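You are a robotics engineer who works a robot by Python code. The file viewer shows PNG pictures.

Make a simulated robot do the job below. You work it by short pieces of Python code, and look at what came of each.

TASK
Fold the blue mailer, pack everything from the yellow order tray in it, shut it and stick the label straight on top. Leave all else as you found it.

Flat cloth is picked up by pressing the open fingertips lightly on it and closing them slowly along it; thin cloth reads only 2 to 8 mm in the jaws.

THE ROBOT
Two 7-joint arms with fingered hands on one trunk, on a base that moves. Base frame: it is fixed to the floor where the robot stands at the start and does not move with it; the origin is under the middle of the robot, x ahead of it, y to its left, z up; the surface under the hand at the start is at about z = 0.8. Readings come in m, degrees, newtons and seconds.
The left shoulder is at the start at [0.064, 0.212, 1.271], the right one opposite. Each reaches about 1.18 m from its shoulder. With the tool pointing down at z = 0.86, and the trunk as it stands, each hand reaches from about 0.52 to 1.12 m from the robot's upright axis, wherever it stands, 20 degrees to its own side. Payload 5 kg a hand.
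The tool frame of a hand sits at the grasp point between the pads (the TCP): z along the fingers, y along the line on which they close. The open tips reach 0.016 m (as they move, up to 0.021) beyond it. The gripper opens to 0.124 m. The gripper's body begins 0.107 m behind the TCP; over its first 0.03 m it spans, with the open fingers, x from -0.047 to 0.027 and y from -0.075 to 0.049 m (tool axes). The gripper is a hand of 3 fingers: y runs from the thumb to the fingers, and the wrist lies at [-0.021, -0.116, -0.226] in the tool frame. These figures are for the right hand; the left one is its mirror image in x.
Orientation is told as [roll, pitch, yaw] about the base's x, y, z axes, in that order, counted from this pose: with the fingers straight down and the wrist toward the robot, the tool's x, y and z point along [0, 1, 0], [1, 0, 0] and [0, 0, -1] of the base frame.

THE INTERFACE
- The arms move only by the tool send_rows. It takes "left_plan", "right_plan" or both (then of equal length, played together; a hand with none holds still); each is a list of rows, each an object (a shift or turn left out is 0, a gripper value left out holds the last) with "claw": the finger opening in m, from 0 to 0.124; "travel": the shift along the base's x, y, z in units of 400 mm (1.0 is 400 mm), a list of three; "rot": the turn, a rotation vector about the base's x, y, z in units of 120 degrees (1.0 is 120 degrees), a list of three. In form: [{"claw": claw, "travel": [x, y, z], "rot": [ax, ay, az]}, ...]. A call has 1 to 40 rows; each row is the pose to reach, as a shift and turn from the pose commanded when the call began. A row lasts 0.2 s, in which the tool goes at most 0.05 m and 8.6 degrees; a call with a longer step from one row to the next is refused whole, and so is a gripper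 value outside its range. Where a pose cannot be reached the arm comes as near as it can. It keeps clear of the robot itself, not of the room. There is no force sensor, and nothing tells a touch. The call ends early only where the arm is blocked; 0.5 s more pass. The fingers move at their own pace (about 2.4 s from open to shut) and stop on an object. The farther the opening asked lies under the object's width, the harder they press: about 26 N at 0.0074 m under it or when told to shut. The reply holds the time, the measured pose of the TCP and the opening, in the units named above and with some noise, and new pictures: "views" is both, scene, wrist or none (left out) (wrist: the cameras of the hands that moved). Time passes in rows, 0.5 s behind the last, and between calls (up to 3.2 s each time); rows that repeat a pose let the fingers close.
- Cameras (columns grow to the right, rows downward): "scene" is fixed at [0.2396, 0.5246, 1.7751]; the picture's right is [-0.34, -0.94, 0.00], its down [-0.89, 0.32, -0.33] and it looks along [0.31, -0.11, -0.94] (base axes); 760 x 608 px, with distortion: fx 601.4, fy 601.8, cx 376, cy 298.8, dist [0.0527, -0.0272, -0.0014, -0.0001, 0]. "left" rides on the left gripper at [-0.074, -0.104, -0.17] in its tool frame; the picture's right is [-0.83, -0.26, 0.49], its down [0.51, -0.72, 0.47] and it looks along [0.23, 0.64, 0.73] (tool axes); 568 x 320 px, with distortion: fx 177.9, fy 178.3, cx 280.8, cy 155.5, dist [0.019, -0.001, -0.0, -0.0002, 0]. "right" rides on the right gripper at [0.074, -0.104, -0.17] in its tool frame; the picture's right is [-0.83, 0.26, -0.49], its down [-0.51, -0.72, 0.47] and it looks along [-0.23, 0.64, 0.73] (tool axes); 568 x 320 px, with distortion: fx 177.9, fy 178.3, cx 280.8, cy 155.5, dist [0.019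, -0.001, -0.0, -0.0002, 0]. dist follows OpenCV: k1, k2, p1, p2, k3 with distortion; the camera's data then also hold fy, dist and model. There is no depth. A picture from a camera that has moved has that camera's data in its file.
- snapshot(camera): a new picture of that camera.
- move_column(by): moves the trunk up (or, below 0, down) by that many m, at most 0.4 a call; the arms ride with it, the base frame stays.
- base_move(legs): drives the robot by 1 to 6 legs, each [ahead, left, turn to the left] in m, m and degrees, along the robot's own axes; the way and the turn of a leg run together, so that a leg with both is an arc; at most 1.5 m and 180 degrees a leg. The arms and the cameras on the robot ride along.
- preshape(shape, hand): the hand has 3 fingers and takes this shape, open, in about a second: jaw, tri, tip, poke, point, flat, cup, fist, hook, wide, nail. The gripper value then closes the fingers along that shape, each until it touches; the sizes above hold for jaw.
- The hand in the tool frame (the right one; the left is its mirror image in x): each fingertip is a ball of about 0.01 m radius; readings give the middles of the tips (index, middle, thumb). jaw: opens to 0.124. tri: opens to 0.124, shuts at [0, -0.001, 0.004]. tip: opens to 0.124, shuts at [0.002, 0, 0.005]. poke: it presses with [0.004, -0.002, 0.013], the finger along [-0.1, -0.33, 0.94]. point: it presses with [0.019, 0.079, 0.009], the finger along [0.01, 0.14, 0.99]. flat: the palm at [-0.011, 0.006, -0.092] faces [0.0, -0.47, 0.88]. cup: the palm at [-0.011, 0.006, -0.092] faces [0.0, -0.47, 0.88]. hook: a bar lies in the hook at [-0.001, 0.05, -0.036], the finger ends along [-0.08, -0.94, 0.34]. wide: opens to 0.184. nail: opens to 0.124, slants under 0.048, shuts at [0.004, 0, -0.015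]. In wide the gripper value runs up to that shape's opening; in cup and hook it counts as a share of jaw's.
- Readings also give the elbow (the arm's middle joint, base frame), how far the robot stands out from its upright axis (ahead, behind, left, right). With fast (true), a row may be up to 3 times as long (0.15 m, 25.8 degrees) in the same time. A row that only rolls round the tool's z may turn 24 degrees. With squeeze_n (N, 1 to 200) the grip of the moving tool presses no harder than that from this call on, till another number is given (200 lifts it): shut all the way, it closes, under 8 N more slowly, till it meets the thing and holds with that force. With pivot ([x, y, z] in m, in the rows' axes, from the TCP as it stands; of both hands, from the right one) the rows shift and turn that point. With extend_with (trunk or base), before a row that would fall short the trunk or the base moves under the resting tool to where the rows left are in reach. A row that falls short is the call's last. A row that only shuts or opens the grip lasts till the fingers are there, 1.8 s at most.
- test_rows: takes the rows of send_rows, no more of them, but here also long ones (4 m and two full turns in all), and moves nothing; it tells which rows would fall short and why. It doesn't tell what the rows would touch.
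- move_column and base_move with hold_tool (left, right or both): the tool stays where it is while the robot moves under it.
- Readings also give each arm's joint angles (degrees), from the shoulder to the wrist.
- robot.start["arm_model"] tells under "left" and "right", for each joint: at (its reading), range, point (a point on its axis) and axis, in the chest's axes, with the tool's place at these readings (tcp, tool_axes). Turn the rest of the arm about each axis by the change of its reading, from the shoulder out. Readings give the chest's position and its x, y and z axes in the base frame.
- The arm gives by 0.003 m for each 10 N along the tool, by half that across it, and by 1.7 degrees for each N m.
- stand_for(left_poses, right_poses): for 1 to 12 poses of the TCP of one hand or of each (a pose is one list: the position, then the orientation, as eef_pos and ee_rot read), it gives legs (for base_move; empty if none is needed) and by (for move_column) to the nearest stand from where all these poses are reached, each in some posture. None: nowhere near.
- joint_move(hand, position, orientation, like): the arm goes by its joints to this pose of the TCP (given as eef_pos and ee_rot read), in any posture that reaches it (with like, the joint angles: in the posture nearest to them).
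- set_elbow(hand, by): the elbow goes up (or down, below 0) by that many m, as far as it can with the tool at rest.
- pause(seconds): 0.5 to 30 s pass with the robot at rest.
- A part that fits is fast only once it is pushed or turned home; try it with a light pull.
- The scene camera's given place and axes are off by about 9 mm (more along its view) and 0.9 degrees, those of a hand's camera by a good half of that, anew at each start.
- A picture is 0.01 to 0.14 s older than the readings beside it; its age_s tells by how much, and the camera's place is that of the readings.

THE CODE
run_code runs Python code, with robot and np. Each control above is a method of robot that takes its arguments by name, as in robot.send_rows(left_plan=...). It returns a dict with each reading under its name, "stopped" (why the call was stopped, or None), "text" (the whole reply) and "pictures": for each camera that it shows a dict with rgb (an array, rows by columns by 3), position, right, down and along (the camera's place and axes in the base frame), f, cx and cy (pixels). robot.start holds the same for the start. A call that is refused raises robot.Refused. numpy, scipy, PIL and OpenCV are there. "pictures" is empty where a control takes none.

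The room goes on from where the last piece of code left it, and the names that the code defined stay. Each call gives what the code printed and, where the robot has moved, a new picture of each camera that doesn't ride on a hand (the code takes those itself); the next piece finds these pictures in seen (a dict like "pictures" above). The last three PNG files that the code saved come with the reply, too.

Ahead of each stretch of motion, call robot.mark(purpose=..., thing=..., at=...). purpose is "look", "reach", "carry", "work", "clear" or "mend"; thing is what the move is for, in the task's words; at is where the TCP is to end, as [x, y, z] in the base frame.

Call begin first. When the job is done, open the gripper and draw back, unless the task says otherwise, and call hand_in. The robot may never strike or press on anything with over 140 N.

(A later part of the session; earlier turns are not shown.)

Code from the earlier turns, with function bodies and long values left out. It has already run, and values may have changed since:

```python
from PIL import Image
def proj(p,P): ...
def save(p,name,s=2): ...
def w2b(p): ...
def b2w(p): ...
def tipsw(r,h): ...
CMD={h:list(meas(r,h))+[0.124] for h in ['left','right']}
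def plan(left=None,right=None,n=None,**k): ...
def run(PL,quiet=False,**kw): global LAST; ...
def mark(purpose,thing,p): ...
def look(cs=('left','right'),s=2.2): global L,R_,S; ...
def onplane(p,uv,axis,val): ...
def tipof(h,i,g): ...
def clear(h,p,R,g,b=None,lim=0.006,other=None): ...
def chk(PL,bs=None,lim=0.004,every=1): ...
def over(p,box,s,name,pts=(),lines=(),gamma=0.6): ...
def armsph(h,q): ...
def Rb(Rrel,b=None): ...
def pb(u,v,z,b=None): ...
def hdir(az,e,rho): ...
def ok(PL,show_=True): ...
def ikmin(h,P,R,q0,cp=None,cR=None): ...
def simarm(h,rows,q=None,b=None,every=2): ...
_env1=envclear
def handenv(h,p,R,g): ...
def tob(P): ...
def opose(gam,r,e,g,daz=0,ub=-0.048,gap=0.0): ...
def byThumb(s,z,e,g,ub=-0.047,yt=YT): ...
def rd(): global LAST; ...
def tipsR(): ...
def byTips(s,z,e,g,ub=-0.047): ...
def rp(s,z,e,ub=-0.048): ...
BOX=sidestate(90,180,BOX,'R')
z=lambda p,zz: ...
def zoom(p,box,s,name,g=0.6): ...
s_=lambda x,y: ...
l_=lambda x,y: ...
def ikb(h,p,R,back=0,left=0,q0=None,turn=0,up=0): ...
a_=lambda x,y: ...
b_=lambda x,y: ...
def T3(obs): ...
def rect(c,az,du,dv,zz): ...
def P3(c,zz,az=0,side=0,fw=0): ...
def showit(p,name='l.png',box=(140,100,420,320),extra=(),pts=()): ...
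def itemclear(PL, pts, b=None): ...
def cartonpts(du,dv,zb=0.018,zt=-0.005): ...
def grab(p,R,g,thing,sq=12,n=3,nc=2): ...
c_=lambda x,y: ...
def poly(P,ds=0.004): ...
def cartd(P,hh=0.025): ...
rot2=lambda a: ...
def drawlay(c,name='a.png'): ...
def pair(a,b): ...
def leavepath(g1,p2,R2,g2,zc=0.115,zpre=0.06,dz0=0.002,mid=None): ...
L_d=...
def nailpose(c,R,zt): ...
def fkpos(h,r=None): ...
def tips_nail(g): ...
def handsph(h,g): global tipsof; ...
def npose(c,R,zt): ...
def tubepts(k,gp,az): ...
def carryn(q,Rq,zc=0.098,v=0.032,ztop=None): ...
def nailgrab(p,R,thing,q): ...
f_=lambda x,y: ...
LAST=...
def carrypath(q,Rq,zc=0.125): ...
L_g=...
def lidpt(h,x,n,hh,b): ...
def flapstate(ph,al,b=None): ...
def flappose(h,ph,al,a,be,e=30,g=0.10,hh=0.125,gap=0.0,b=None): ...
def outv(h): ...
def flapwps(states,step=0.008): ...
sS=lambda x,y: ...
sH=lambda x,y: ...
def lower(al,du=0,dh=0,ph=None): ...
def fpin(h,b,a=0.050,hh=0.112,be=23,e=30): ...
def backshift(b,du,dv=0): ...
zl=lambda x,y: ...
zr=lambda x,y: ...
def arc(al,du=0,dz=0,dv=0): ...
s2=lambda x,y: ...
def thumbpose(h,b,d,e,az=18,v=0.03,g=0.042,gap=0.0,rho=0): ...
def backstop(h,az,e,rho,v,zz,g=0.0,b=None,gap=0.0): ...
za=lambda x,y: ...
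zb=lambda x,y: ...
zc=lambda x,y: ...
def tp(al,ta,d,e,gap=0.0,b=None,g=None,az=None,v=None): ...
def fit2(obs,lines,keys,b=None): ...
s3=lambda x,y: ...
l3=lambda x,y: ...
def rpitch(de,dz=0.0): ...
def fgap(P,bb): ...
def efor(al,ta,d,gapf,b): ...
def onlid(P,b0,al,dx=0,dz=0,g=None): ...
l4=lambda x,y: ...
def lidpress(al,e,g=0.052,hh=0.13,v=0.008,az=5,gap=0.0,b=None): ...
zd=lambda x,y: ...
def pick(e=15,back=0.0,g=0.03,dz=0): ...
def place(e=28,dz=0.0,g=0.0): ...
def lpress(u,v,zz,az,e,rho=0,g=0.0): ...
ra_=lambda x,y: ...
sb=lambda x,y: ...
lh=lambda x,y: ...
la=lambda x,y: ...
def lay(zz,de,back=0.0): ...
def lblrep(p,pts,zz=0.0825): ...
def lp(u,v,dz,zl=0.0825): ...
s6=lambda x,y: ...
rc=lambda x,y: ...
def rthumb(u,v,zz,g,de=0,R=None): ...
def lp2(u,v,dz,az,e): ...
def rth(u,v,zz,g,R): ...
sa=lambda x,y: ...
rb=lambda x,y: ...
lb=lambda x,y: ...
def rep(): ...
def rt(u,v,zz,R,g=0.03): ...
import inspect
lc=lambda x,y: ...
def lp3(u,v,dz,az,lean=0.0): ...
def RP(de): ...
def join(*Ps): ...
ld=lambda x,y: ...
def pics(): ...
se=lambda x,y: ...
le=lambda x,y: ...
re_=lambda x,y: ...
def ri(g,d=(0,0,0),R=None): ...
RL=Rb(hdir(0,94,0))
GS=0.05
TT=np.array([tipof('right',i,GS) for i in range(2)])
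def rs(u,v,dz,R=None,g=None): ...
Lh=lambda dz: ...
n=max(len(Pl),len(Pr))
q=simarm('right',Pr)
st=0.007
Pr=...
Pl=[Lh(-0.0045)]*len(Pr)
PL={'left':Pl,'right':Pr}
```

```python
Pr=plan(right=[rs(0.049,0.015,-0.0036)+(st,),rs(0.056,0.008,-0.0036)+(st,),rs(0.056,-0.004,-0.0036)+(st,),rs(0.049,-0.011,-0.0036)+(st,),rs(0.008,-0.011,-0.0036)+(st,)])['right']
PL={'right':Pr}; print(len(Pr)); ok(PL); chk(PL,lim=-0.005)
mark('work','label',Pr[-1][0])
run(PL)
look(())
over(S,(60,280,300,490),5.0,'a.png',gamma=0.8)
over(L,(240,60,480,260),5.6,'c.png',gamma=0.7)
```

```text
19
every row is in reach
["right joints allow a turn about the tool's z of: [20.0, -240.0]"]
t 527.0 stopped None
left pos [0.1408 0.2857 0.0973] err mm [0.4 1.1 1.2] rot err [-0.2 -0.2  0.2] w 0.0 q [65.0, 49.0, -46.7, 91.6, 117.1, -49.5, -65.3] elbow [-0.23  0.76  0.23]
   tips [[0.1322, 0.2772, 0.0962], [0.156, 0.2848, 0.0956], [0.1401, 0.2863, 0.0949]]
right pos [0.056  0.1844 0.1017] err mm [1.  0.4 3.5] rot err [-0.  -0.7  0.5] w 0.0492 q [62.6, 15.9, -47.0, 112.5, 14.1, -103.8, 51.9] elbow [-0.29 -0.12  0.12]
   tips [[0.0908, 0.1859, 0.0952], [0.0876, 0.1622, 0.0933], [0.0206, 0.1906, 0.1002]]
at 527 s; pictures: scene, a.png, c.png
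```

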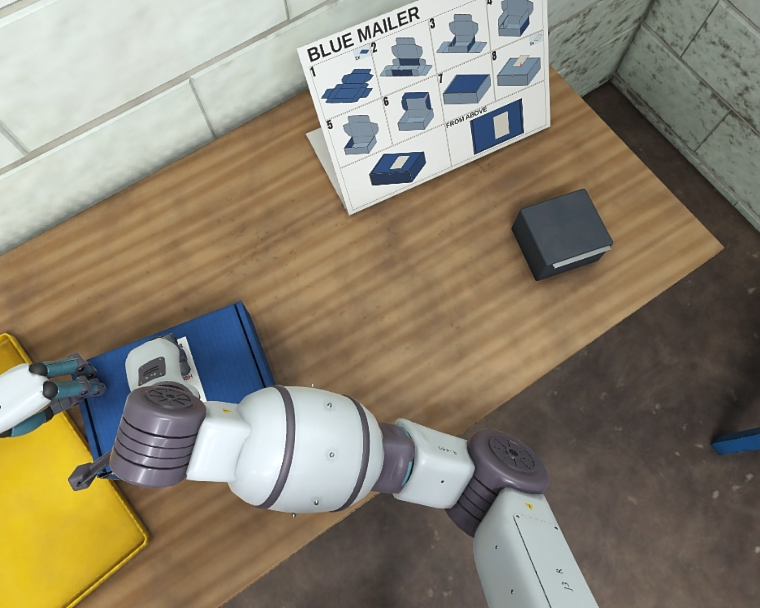

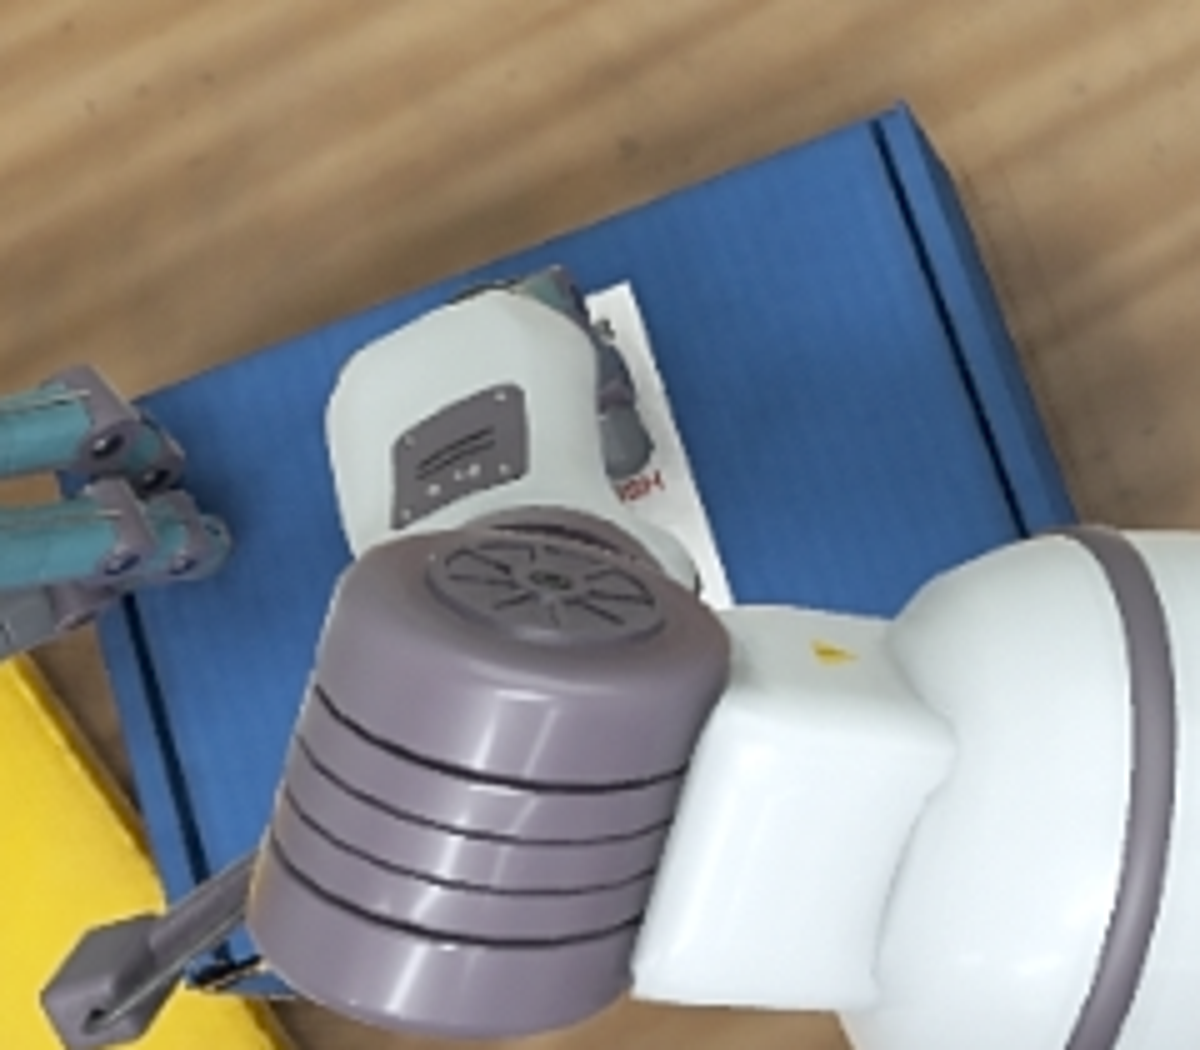

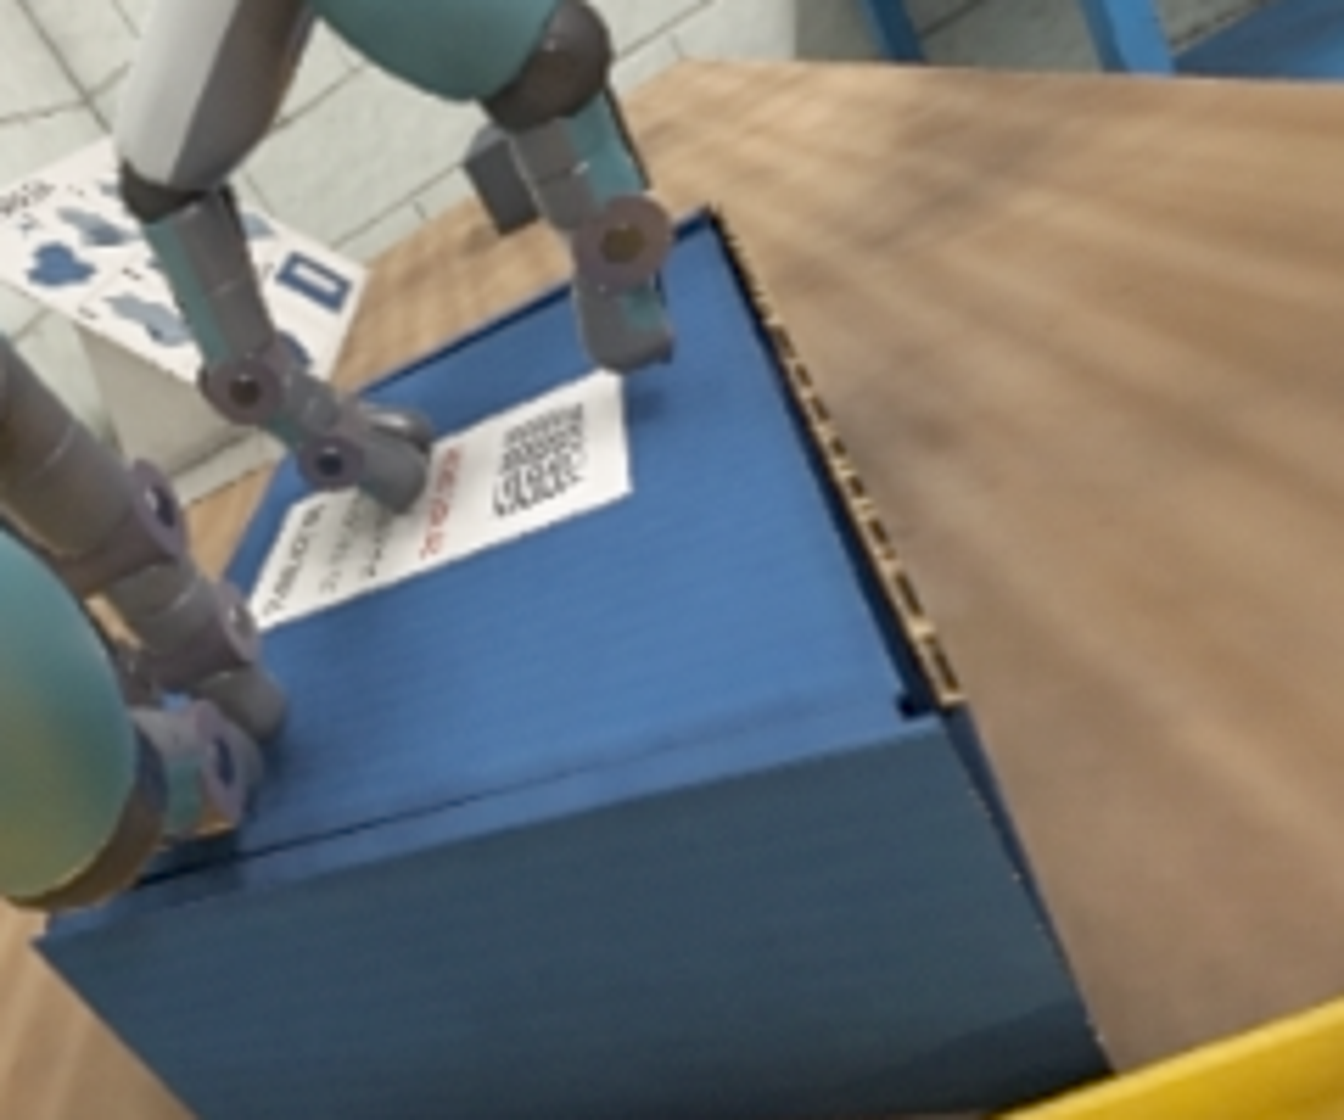

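```python
pr,Rr,_=CMD['right']; pl,Rl,_=CMD['left']; Z=np.array([0,0,1.])
wr=[(pr+Z*0.012,Rr,0.05,0.012),(pr+Z*0.06+np.array([-0.005,-0.02,0]),Rr,0.07,0.03),(np.array([-0.01,0.02,0.24]),hdir(0,72,0),0.124,0.04),(np.array([-0.07,-0.10,0.26]),hdir(8,62,0),0.124,0.035)]
wl=[(pl+Z*0.012,Rl,0.0,0.012),(pl+Z*0.06+np.array([-0.003,0.015,0]),Rl,0.02,0.03),(np.array([0.09,0.38,0.24]),hdir(-65,58,0),0.09,0.03),(np.array([0.03,0.46,0.27]),hdir(-50,56,0),0.124,0.025)]
PL=plan(left=wl,right=wr); print(len(PL['left'])); ok(PL); chk(PL,lim=0.008)
simarm('right',PL['right']); simarm('left',PL['left'])
print([handenv(h,*PL[h][-1]) for h in PL],[round(r[2],3) for r in PL['left']])
```

```text
14
every row is in reach
0 {'left': {'lid': ('thumb', 7)}}
0 [0.055 0.184 0.108] [  63   15  -47  112   15 -105   52] 0.0 0.0 el [-0.29 -0.11  0.12] env 85 box 132
2 [0.051 0.168 0.149] [  65   16  -44  115   17 -109   51] 0.0 0.0 el [-0.28 -0.12  0.14] env 91 box 159
4 [0.034 0.126 0.18 ] [  64   22  -41  122   19 -107   48] 0.0 0.0 el [-0.31 -0.16  0.14] env 106 box 192
6 [0.014 0.078 0.207] [  61   29  -37  130   20 -101   45] 0.0 0.0 el [-0.35 -0.22  0.15] env 135 box 238
8 [-0.006  0.031  0.234] [ 57  38 -31 136  23 -92  42] 0.0 0.0 el [-0.4  -0.27  0.16] env 182 box 293
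10 [-0.03  -0.021  0.247] [ 49  47 -22 140  28 -80  39] 0.0 0.0 el [-0.48 -0.32  0.18] env 256 box 355
12 [-0.057 -0.074  0.256] [ 35  57  -9 142  35 -65  36] 0.0 0.0 el [-0.57 -0.36  0.22] env 294 box 418
13 [-0.07 -0.1   0.26] [ 26  60   1 141  39 -57  33] 0.0 0.0 el [-0.61 -0.37  0.23] env 309 box 446
0 [0.14  0.285 0.108] [ 66  49 -47  92 117 -50 -64] 0.0 0.0 el [-0.22  0.76  0.24] env 125 box 214
2 [0.137 0.3   0.157] [ 68  52 -46  95 117 -51 -60] 0.0 0.0 el [-0.22  0.78  0.26] env 164 box 253
4 [0.123 0.324 0.181] [ 66  58 -45 101 117 -45 -55] 0.0 0.0 el [-0.25  0.81  0.28] env 186 box 286
6 [0.109 0.347 0.206] [ 65  63 -44 107 115 -39 -49] 0.0 0.0 el [-0.28  0.84  0.31] env 210 box 321
8 [0.095 0.371 0.231] [ 64  70 -43 113 114 -33 -43] 0.0 0.0 el [-0.3   0.87  0.34] env 236 box 355
10 [0.072 0.404 0.249] [ 61  78 -43 119 113 -24 -37] 0.0 0.0 el [-0.35  0.9   0.39] env 263 box 395
12 [0.044 0.441 0.263] [ 58  89 -45 126 114 -13 -33] 0.0 0.0 el [-0.4   0.92  0.46] env 293 box 439
13 [0.03 0.46 0.27] [ 57  94 -46 129 115  -7 -32] 0.0 0.0 el [-0.42  0.93  0.49] env 311 box 461
[('thumb', 175), ('thumb', 212)] [0.0, 0.01, 0.02, 0.031, 0.041, 0.051, 0.062, 0.072, 0.082, 0.092, 0.1, 0.108, 0.116, 0.124]
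at 527 s; pictures: scene
```

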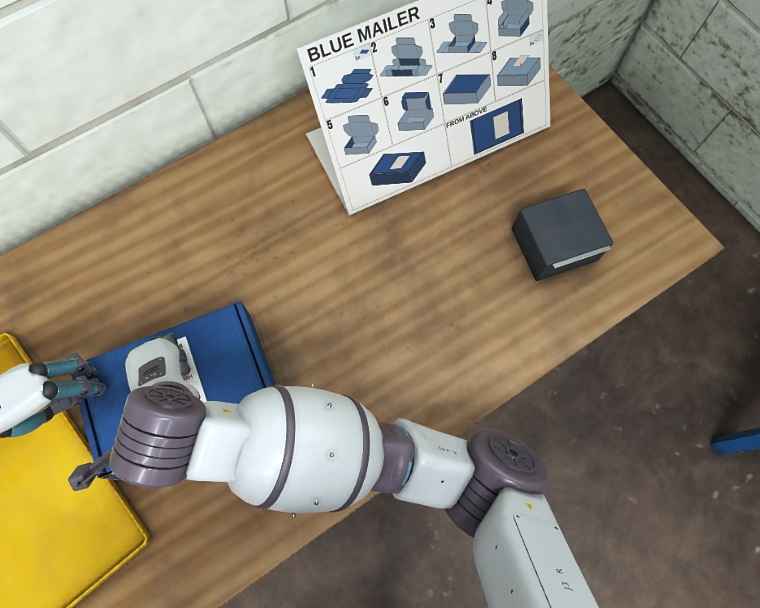

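```python
wr=[(pr+Z*0.012,Rr,0.05,0.012),(pr+Z*0.06+np.array([0,-0.02,0]),Rr,0.07,0.03),(np.array([0.04,0.04,0.23]),hdir(3,78,0),0.124,0.04),(np.array([0.02,-0.07,0.26]),hdir(12,68,0),0.124,0.035)]
wl=[(pl+Z*0.012,Rl,0.0,0.012),(pl+Z*0.06+np.array([-0.003,0.015,0]),Rl,0.02,0.03),(np.array([0.125,0.36,0.23]),hdir(-62,58,0),0.08,0.025),(np.array([0.11,0.42,0.27]),hdir(-42,56,0),0.124,0.02)]
PL=plan(left=wl,right=wr); print(len(PL['left'])); ok(PL); chk(PL,lim=0.008)
simarm('right',PL['right'],every=3); simarm('left',PL['left'],every=3)
print([handenv(h,*PL[h][-1]) for h in PL])
```

```text
13
every row is in reach
0 {'left': {'lid': ('thumb', 7)}}
0 [0.055 0.184 0.109] [  63   15  -47  112   15 -105   52] 0.0 0.0 el [-0.29 -0.11  0.12] env 85 box 132
3 [0.053 0.15  0.166] [  66   18  -43  117   19 -108   49] 0.0 0.0 el [-0.29 -0.14  0.14] env 98 box 172
6 [0.046 0.087 0.203] [  64   27  -37  124   23 -100   42] 0.0 0.0 el [-0.32 -0.2   0.15] env 126 box 220
9 [0.036 0.017 0.236] [ 59  37 -29 129  31 -87  34] 0.0 0.0 el [-0.38 -0.27  0.17] env 177 box 286
12 [ 0.02 -0.07  0.26] [ 49  49 -16 129  44 -69  23] 0.0 0.0 el [-0.48 -0.34  0.19] env 263 box 373
0 [0.14  0.285 0.108] [ 66  49 -47  92 117 -50 -64] 0.0 0.0 el [-0.22  0.76  0.24] env 125 box 215
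3 [0.135 0.311 0.169] [ 67  55 -46  98 116 -47 -56] 0.0 0.0 el [-0.24  0.79  0.27] env 175 box 268
6 [0.129 0.342 0.208] [ 67  63 -46 107 111 -36 -43] 0.0 0.0 el [-0.27  0.84  0.31] env 211 box 316
9 [0.121 0.378 0.242] [ 67  72 -48 115  95 -25 -20] 0.0 0.0 el [-0.31  0.87  0.36] env 247 box 359
12 [0.11 0.42 0.27] [ 58  78 -39 124  58 -22  22] 0.0 0.0 el [-0.35  0.9   0.39] env 272 box 397
[('thumb', 175), ('middle', 162)]
at 527 s; pictures: scene
```

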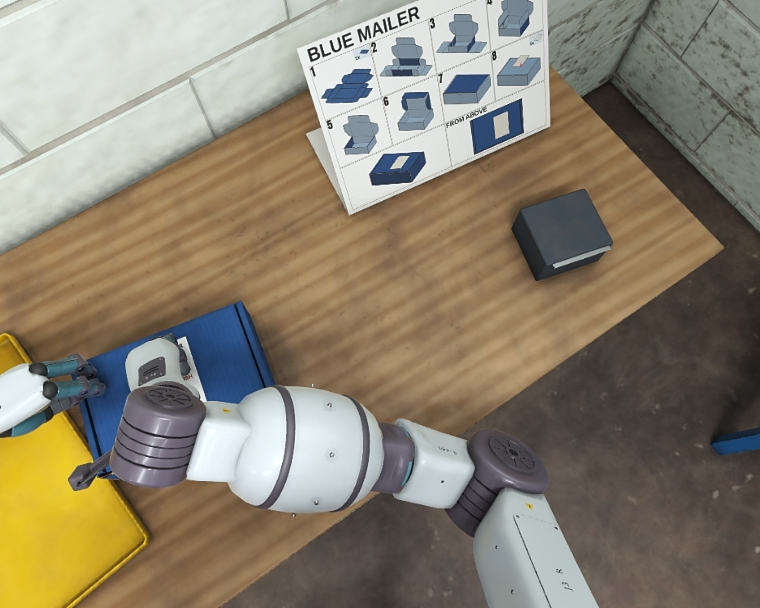

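```python
wl=[(pl+Z*0.012,Rl,0.0,0.012),(pl+Z*0.06+np.array([-0.003,0.012,0]),Rl,0.02,0.03),(np.array([0.125,0.335,0.22]),hdir(-78,63,0),0.075,0.02),(np.array([0.11,0.37,0.26]),hdir(-76,66,0),0.124,0.015)]
PL=plan(left=wl,right=wr); print(len(PL['left'])); ok(PL); chk(PL,lim=0.008)
simarm('left',PL['left'],every=3)
save(R_,'b.png',2.2)
st_=robot.start['pictures']; print(st_.keys())
Image.fromarray(np.vstack([st_['left']['rgb'],st_['right']['rgb']])).resize((1136,1280)).save('c.png')
```

```text
13
every row is in reach
0 {'left': {'lid': ('thumb', 7)}}
0 [0.14  0.285 0.108] [ 66  49 -47  92 117 -50 -64] 0.0 0.0 el [-0.22  0.76  0.24] env 125 box 215
3 [0.135 0.304 0.169] [ 69  53 -46  97 117 -50 -58] 0.0 0.0 el [-0.22  0.78  0.27] env 176 box 263
6 [0.128 0.326 0.205] [ 71  57 -46 101 115 -49 -51] 0.0 0.0 el [-0.23  0.81  0.3 ] env 204 box 303
9 [0.12  0.348 0.235] [ 73  61 -46 104 114 -50 -46] 0.0 0.0 el [-0.25  0.82  0.32] env 230 box 338
12 [0.11 0.37 0.26] [ 74  64 -45 106 113 -51 -43] 0.0 0.0 el [-0.26  0.84  0.34] env 253 box 371
dict_keys(['scene', 'right', 'left'])
at 527 s; pictures: scene, b.png, c.png
```

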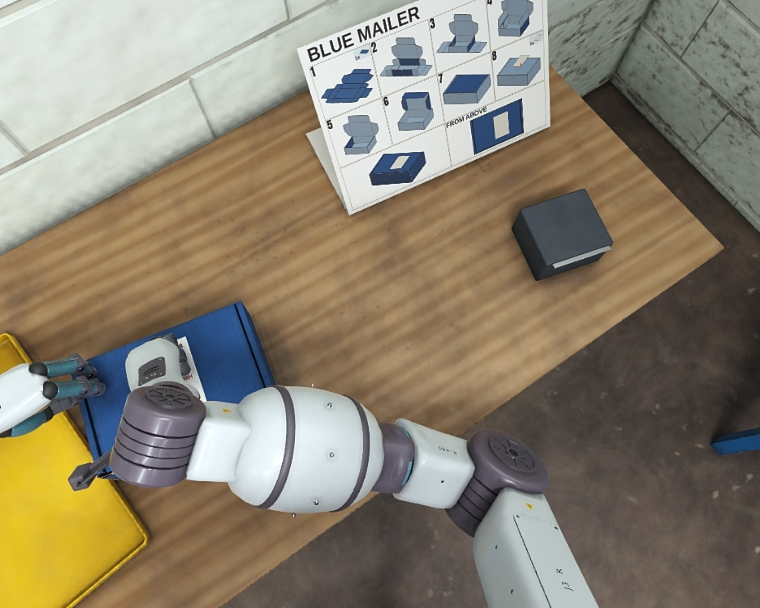

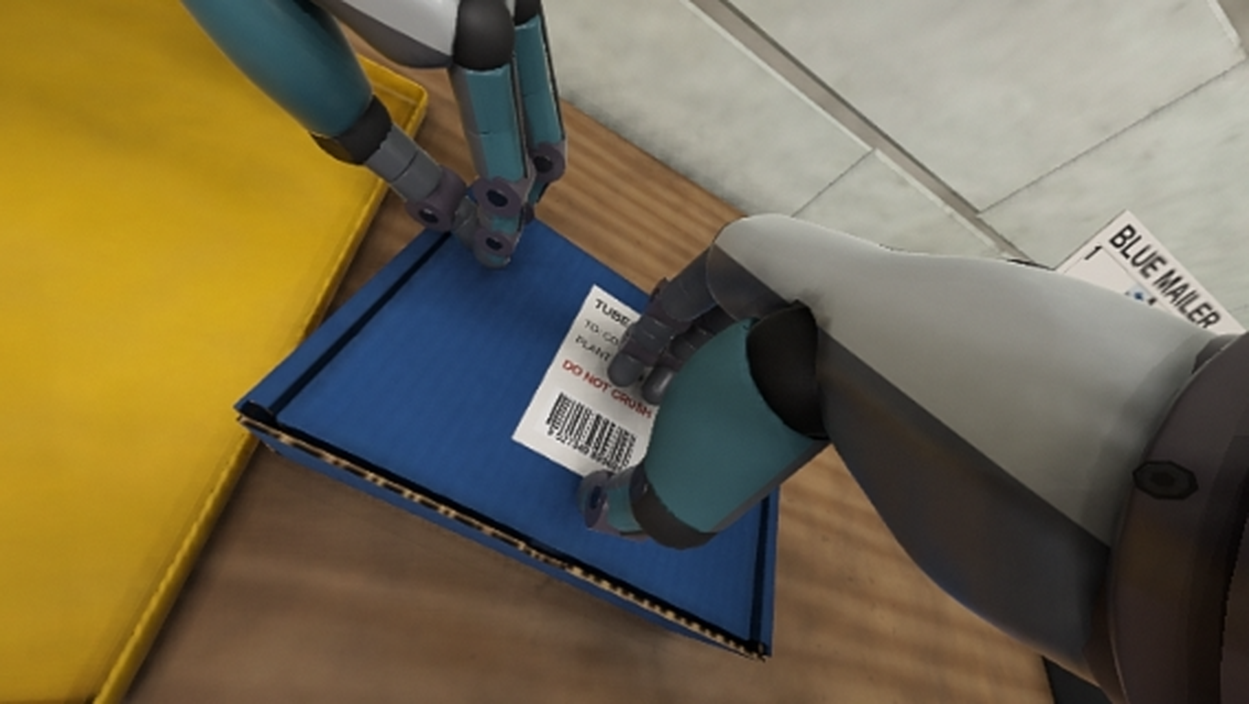

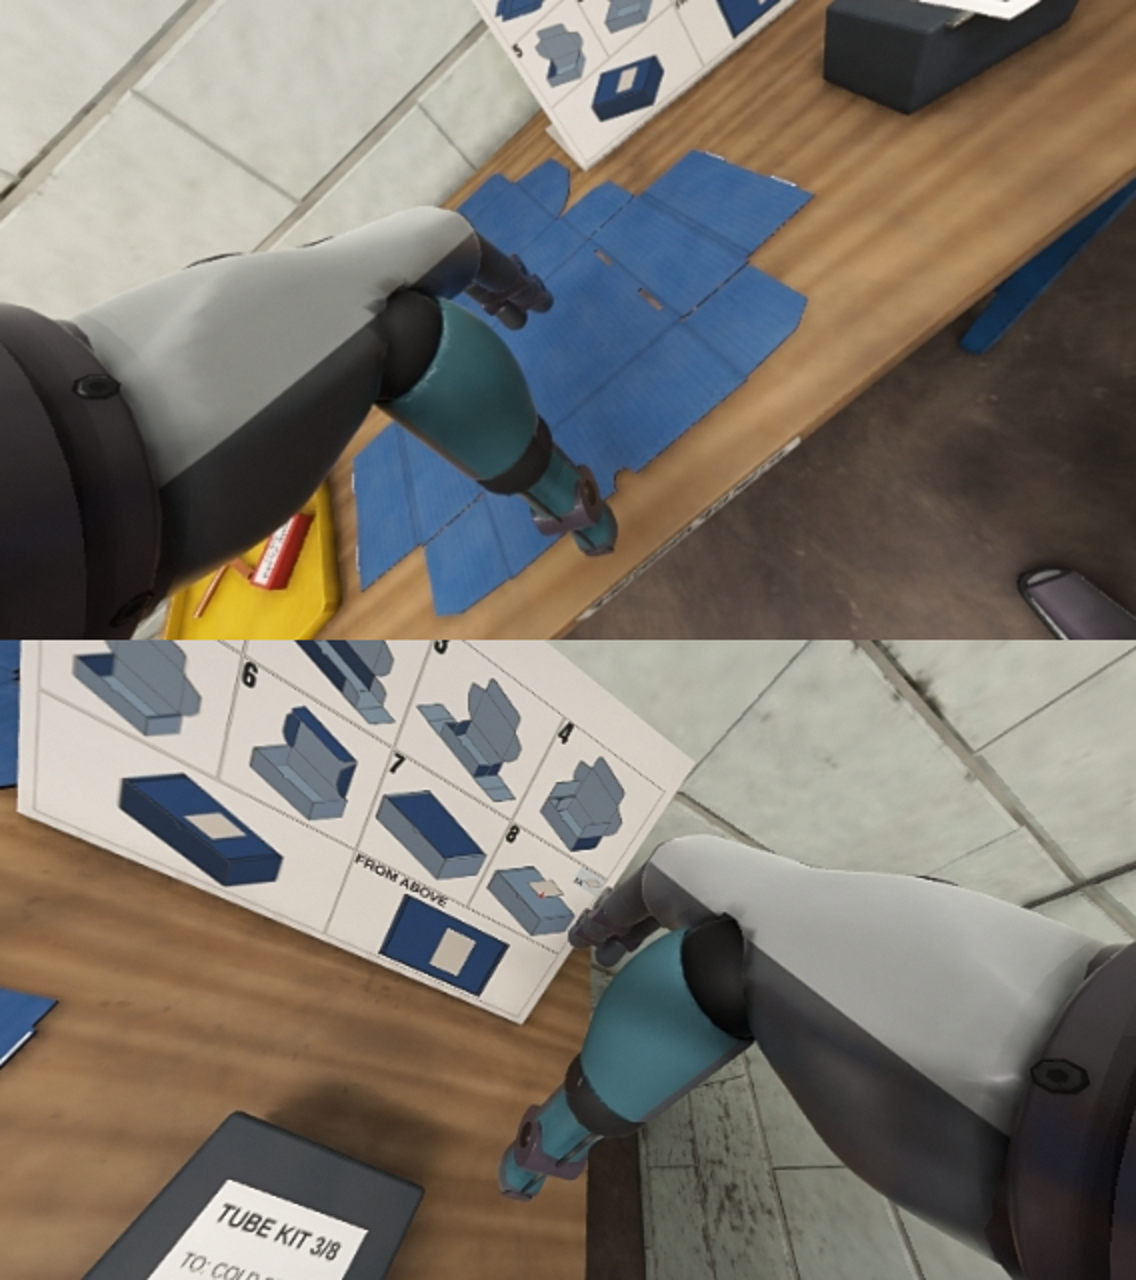

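```python
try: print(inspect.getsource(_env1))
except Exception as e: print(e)
A,ra=armsph('left',np.array([74,64,-45,106,113,-51,-43.])); print((A[:,1]+ra).max(), A[(A[:,1]+ra).argmax()])
A,ra=armsph('left',LAST['left_joint angles']); print((A[:,1]+ra).max())
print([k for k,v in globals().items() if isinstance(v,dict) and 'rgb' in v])
```

```text
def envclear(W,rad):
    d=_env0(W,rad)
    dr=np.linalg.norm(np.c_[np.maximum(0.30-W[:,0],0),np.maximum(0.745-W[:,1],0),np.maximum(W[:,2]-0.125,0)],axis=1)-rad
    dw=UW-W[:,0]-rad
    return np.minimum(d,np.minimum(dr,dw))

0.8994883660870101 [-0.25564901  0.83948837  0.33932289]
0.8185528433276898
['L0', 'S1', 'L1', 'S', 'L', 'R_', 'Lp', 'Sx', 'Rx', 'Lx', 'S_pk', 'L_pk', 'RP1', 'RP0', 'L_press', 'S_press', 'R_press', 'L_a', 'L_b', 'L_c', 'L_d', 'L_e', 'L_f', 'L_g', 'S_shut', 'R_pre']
at 527 s; pictures: none, as the robot has not moved
```

```python
X=w2b(np.array([-0.25,0.95,0.3]))
for k in ['L0','L1','Lp','Rx','Lx','L_pk','RP1','RP0','L_press','R_press','L_a','L_b','L_c','L_d','L_e','L_f','L_g','R_pre']:
    p=globals()[k]; D=X-p['position']; c=D@p['along']/np.linalg.norm(D)
    print(k,b2w(p['position']).round(2),round(c,2),proj(p,X)[0].round(0) if c>0.3 else '')
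ims=[globals()[k]['rgb'] for k in ['L0','L1','Lp','Lx','L_pk','Rx','RP0','RP1']]
Image.fromarray(np.vstack([np.hstack(ims[i:i+2]) for i in range(0,8,2)])).save('c.png')
```

```text
L0 [-0.26 -0.07  0.31] 0.09 
L1 [-0.48  0.39  0.31] 0.47 [-64. 238.]
Lp [-0.28 -0.03  0.15] 0.32 [-278.  313.]
Rx [-0.35 -0.14  0.06] 0.65 [398. -25.]
Lx [-0.28  0.26  0.23] -0.77 
L_pk [-0.06  0.07  0.27] -0.28 
RP1 [0.08 0.07 0.23] -0.12 
RP0 [-0.15  0.07  0.21] 0.08 
L_press [0.07 0.21 0.27] -0.15 
R_press [-0.04 -0.02  0.26] 0.37 [ 133. -313.]
L_a [0.08 0.28 0.34] -0.13 
L_b [-0.04  0.29  0.34] -0.03 
L_c [-0.1   0.41  0.24] -0.45 
L_d [0.12 0.67 0.23] -0.64 
L_e [-0.05  0.54  0.21] -0.68 
L_f [0.11 0.53 0.21] -0.76 
L_g [0.19 0.68 0.23] -0.66 
R_pre [-0.34 -0.32  0.03] -0.28
at 527 s; pictures: c.png
```

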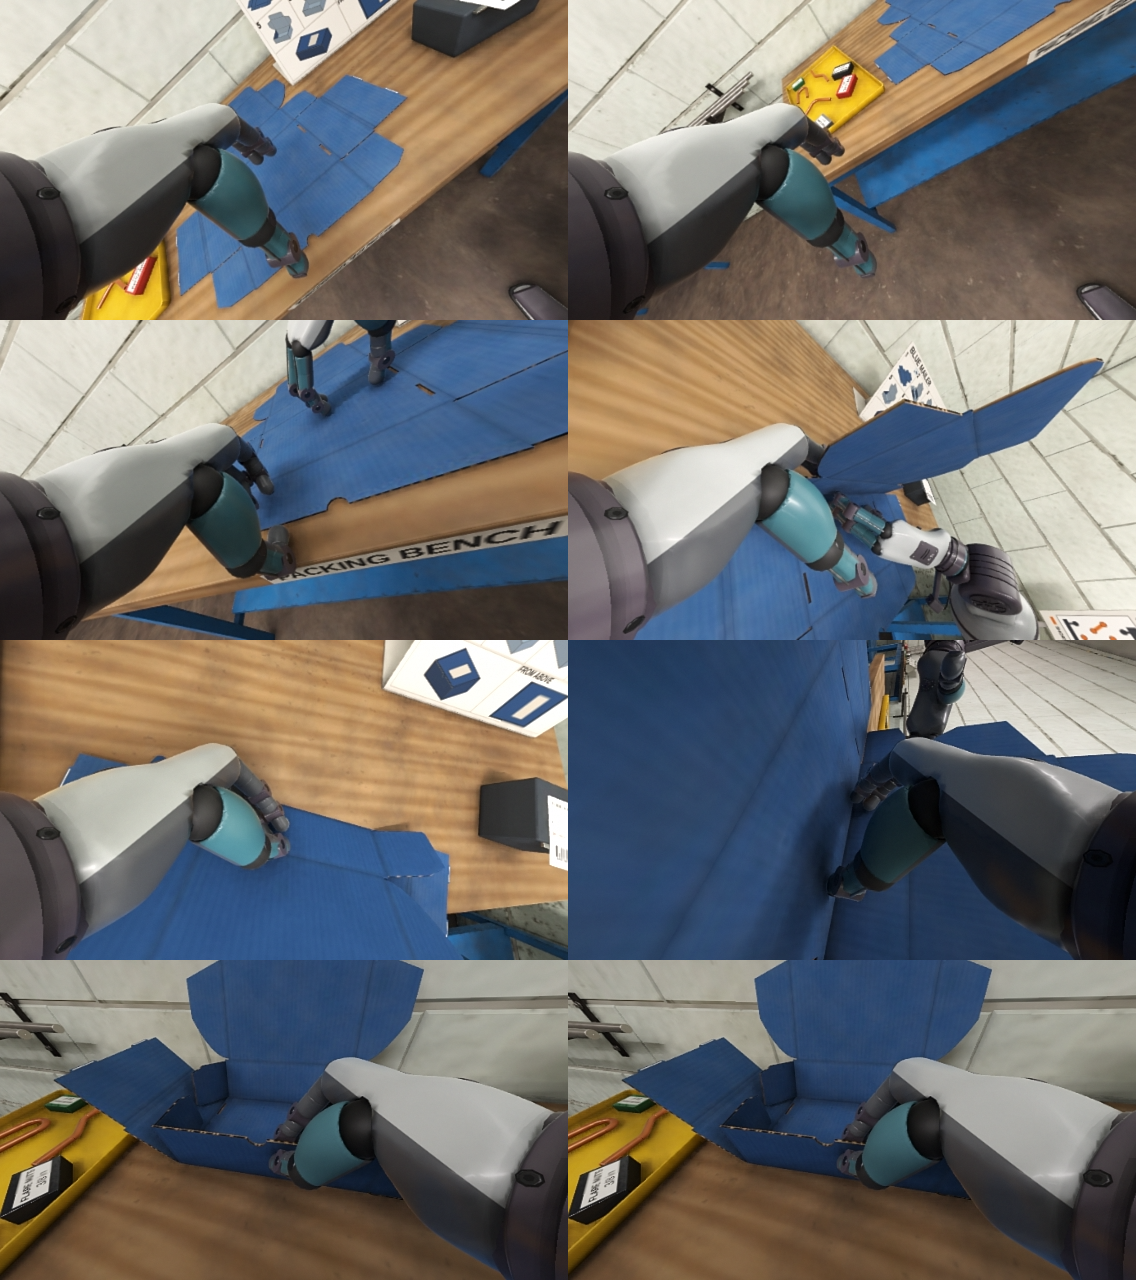

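```python
mark('clear','blue mailer',PL['right'][-1][0])
run(PL)
```

```text
["left joints allow a turn about the tool's z of: [150.0, -180.0]", "right joints allow a turn about the tool's z of: [70.0, -220.0]"]
t 530.8 stopped None
left pos [0.1102 0.3706 0.2601] err mm [0.2 0.6 0.1] rot err [-0.2 -0.1  0.1] w 0.1078 q [73.7, 64.6, -45.0, 106.7, 113.3, -50.6, -42.7] elbow [-0.26  0.84  0.34]
   tips [[0.1159, 0.3113, 0.281], [0.1402, 0.3179, 0.2816], [0.0959, 0.4245, 0.2309]]
right pos [ 0.0196 -0.0689  0.2569] err mm [-0.4  1.1 -3.1] rot err [-0.2 -0.1  0.2] w 0.118 q [49.3, 50.3, -16.5, 129.9, 43.9, -67.7, 24.0] elbow [-0.48 -0.34  0.2 ]
   tips [[0.0818, -0.0462, 0.2779], [0.0898, -0.0704, 0.2789], [-0.0446, -0.0824, 0.2279]]
at 531 s; pictures: scene
```

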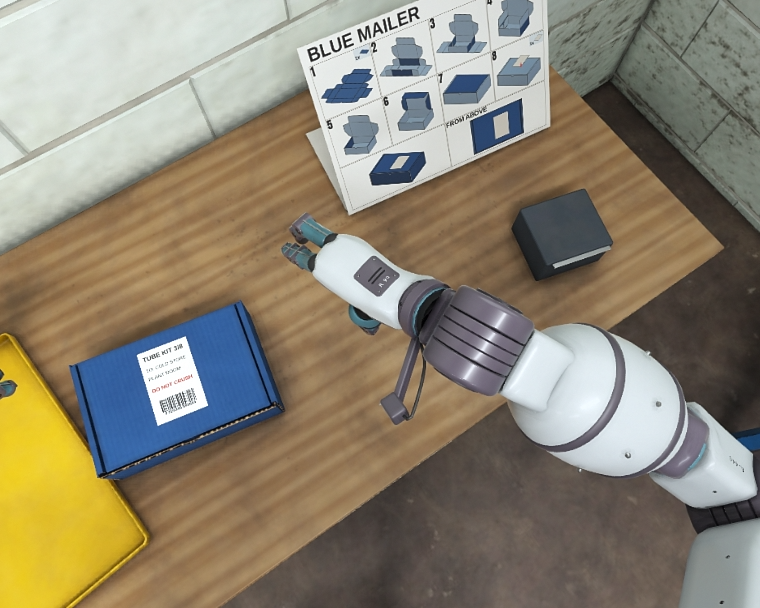

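```python
look(())
over(S,(60,280,300,490),5.8,'a.png',gamma=0.9)
save(L,'b.png',2.4); save(R_,'c.png',2.4)
```

```text
at 531 s; pictures: a.png, b.png, c.png
```

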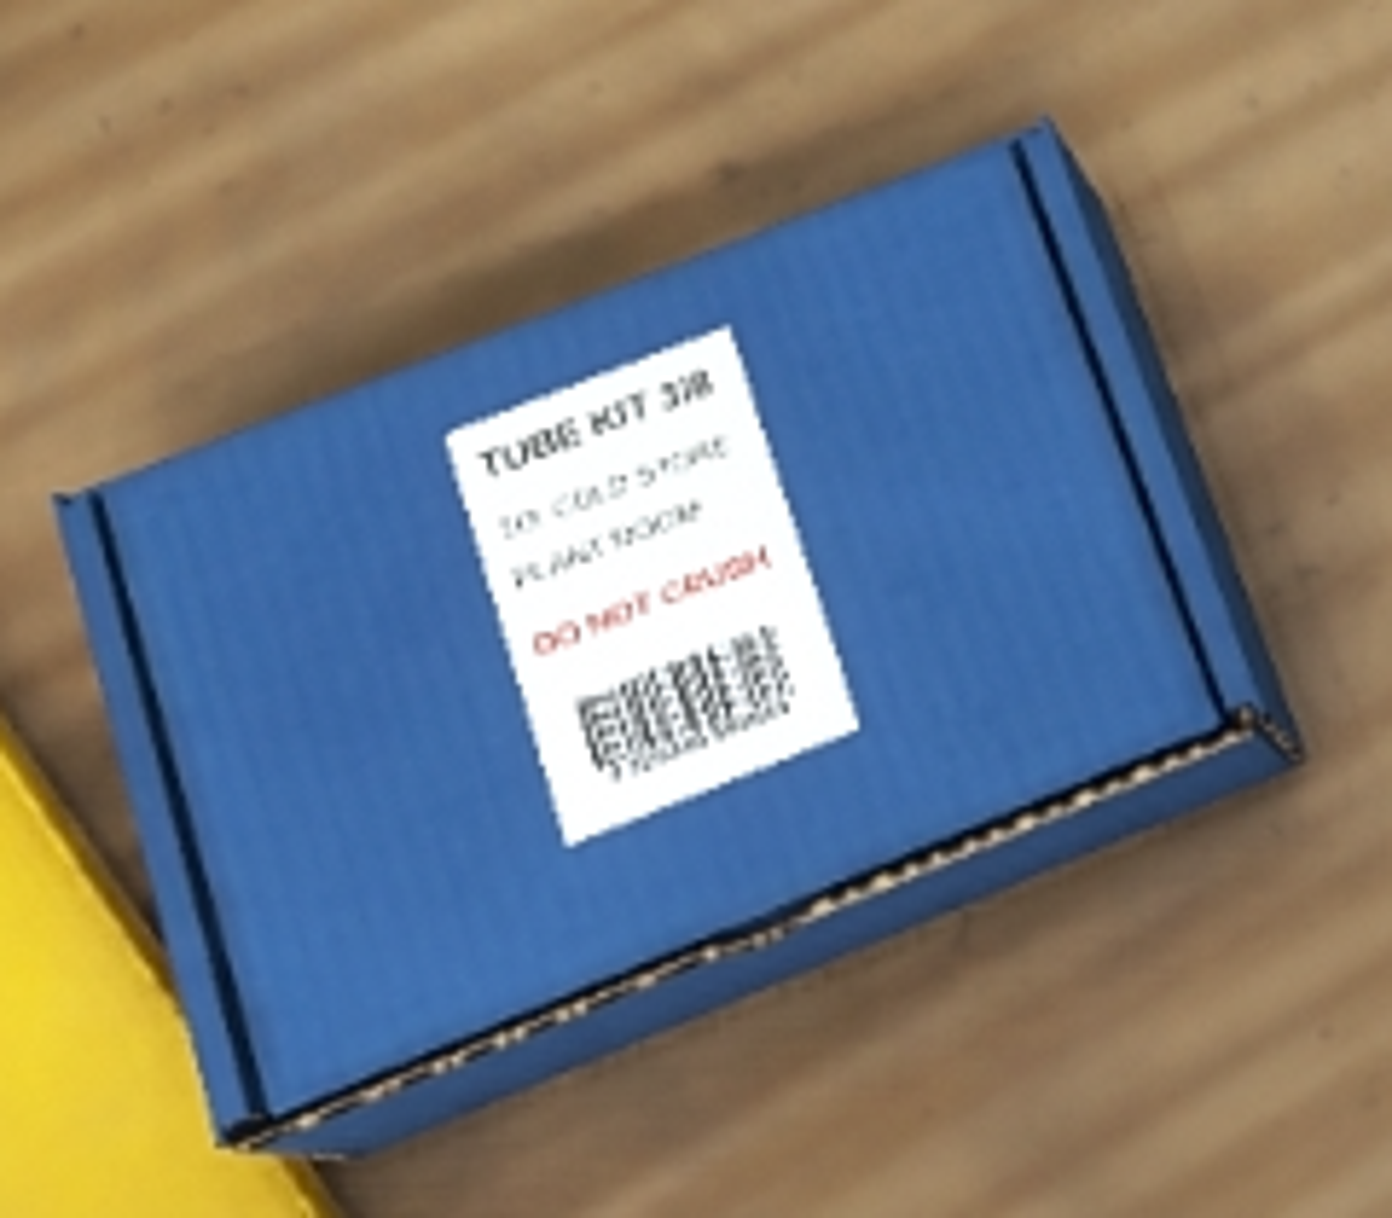

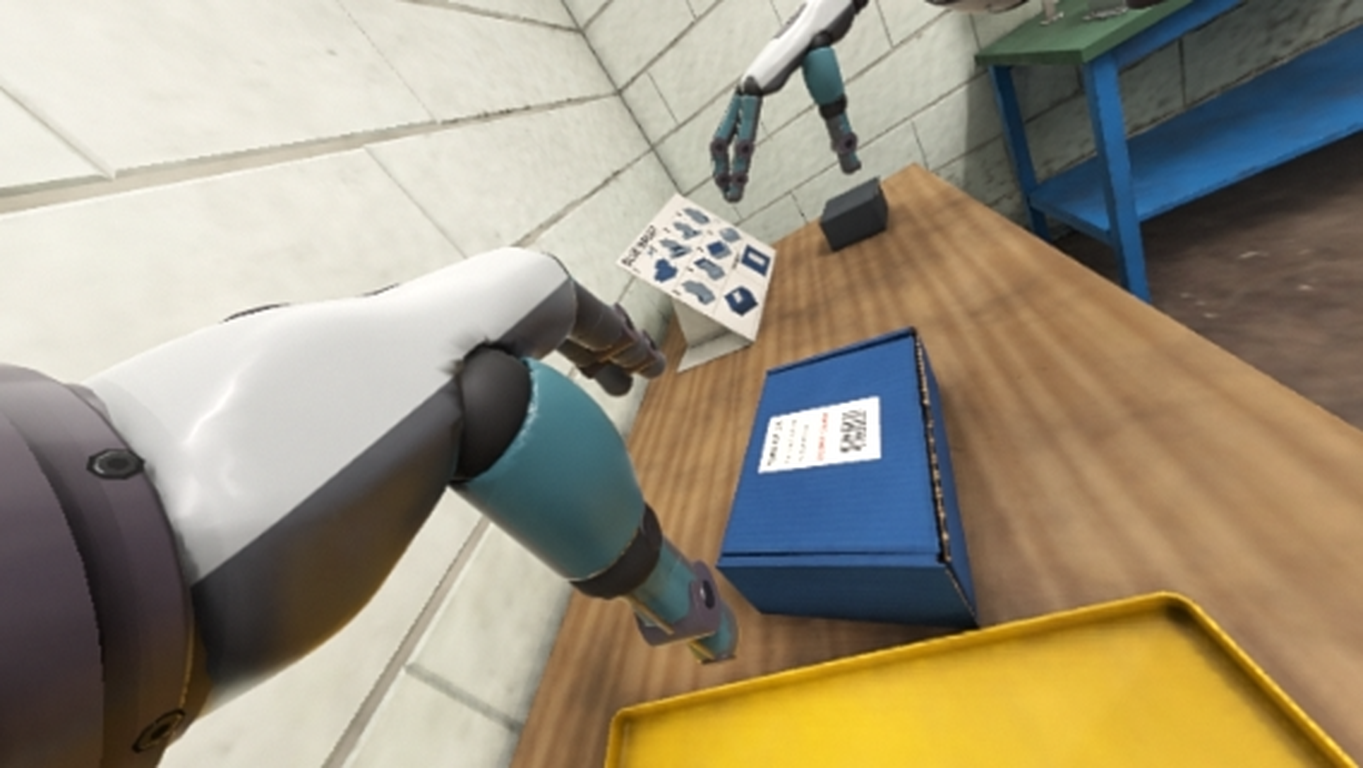

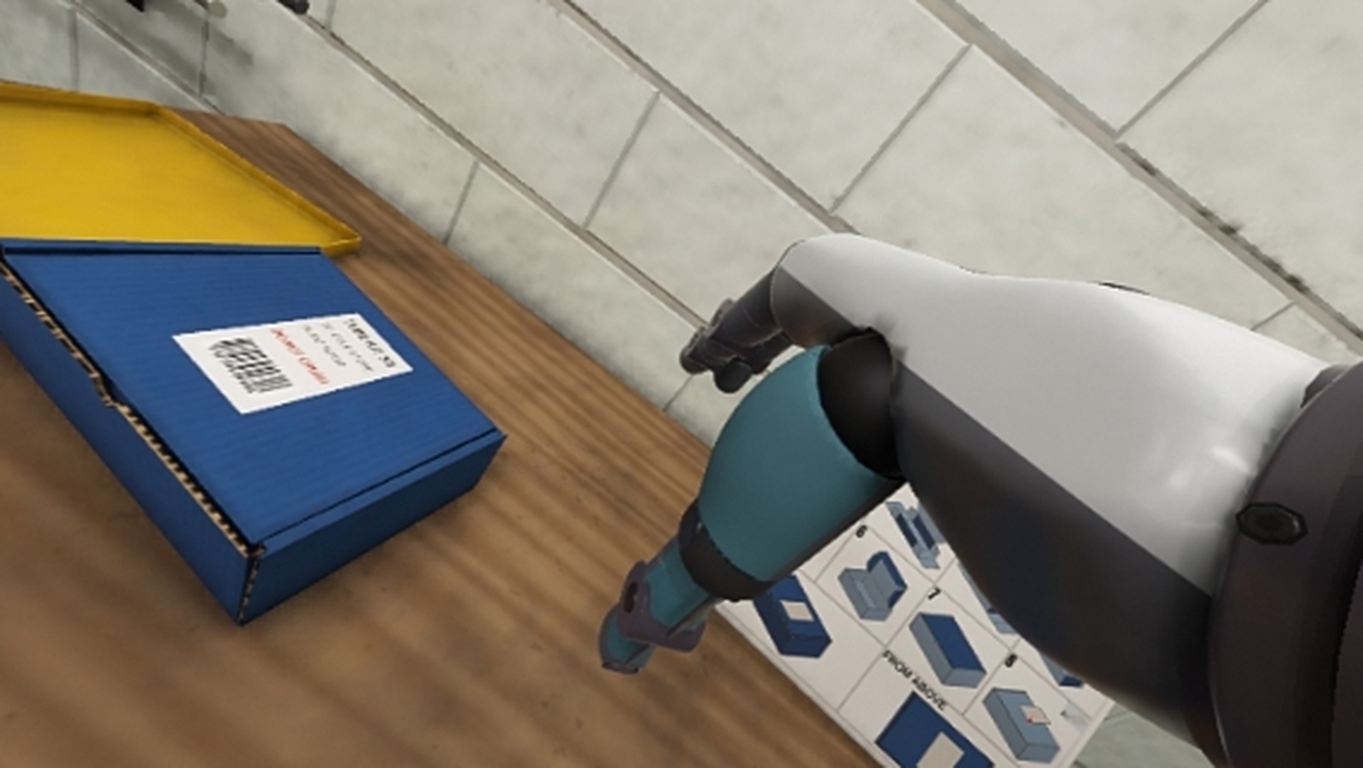

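```python
def onl(uv):
    X=onplane(S,uv,2,0.083)
    for _ in range(3): X=onplane(S,uv,2,0.0845+(tob(X)[0]-0.06)*0.038)
    return tob(X)
Lq=np.array([onl(sa(*c)) for c in [(444,437),(729,324),(860,727),(567,850)]])
Dq=np.array([onl(sa(*c)) for c in [(103,490),(1011,140),(1216,718),(272,1116)]])
print(Lq.round(4));print(Dq.round(4))
ang=lambda Q:(np.degrees(np.arctan2(*(Q[1]+Q[2]-Q[0]-Q[3])[[0,1]]*[1,-1])),np.degrees(np.arctan2(*(Q[0]+Q[1]-Q[2]-Q[3])[[1,0]])))
print('label',np.round(ang(Lq),1),'lid',np.round(ang(Dq),1),'centre offset',(Lq.mean(0)-Dq.mean(0)).round(4))
S0=robot.start['pictures']['scene']; print(np.round(S0['position'],3),np.round(S['position'],3))
Image.fromarray(np.hstack([S0['rgb'],S['rgb']])).save('a.png')
for k in ['L_d','L_e','L_f','L_g']: pass
Image.fromarray(np.vstack([np.hstack([L_d['rgb'],L_g['rgb']]),np.hstack([L['rgb'],R_['rgb']])])).save('b.png')
```

```text
[[ 0.0621  0.0384  0.0846]
 [ 0.063  -0.0383  0.0846]
 [-0.0512 -0.0372  0.0803]
 [-0.0521  0.0395  0.0802]]
[[ 0.0819  0.1219  0.0853]
 [ 0.083  -0.1229  0.0854]
 [-0.0841 -0.1213  0.079 ]
 [-0.086   0.1232  0.079 ]]
label [ 0.7 -0.6] lid [ 0.3 -0.5] centre offset [0.0068 0.0004 0.0003]
[0.24  0.525 1.775] [0.243 0.53  1.779]
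at 531 s; pictures: a.png, b.png
```

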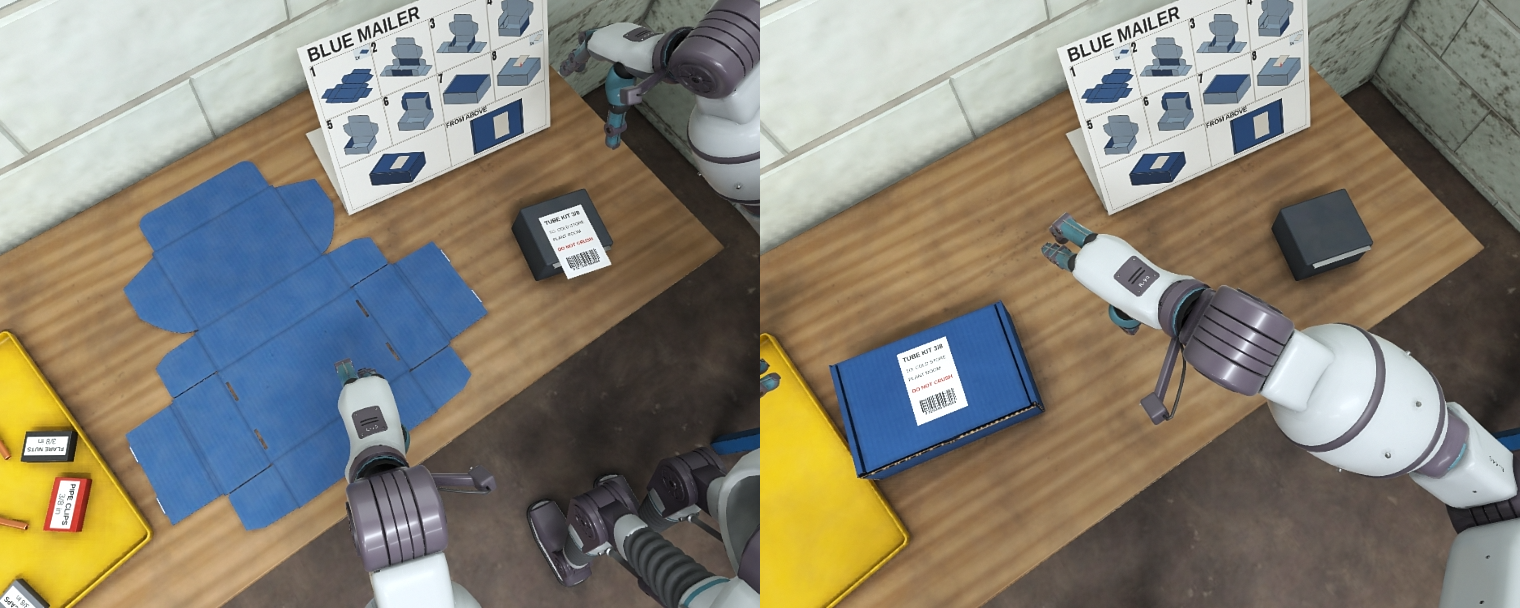

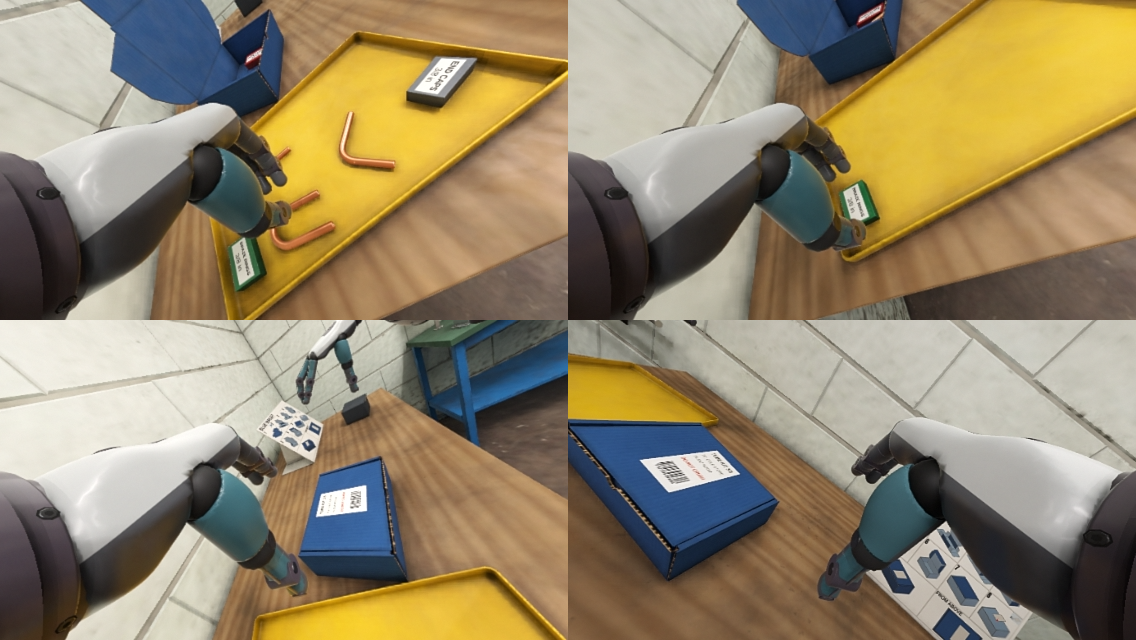

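Request:
hand_in()

```text
Handed in.
```

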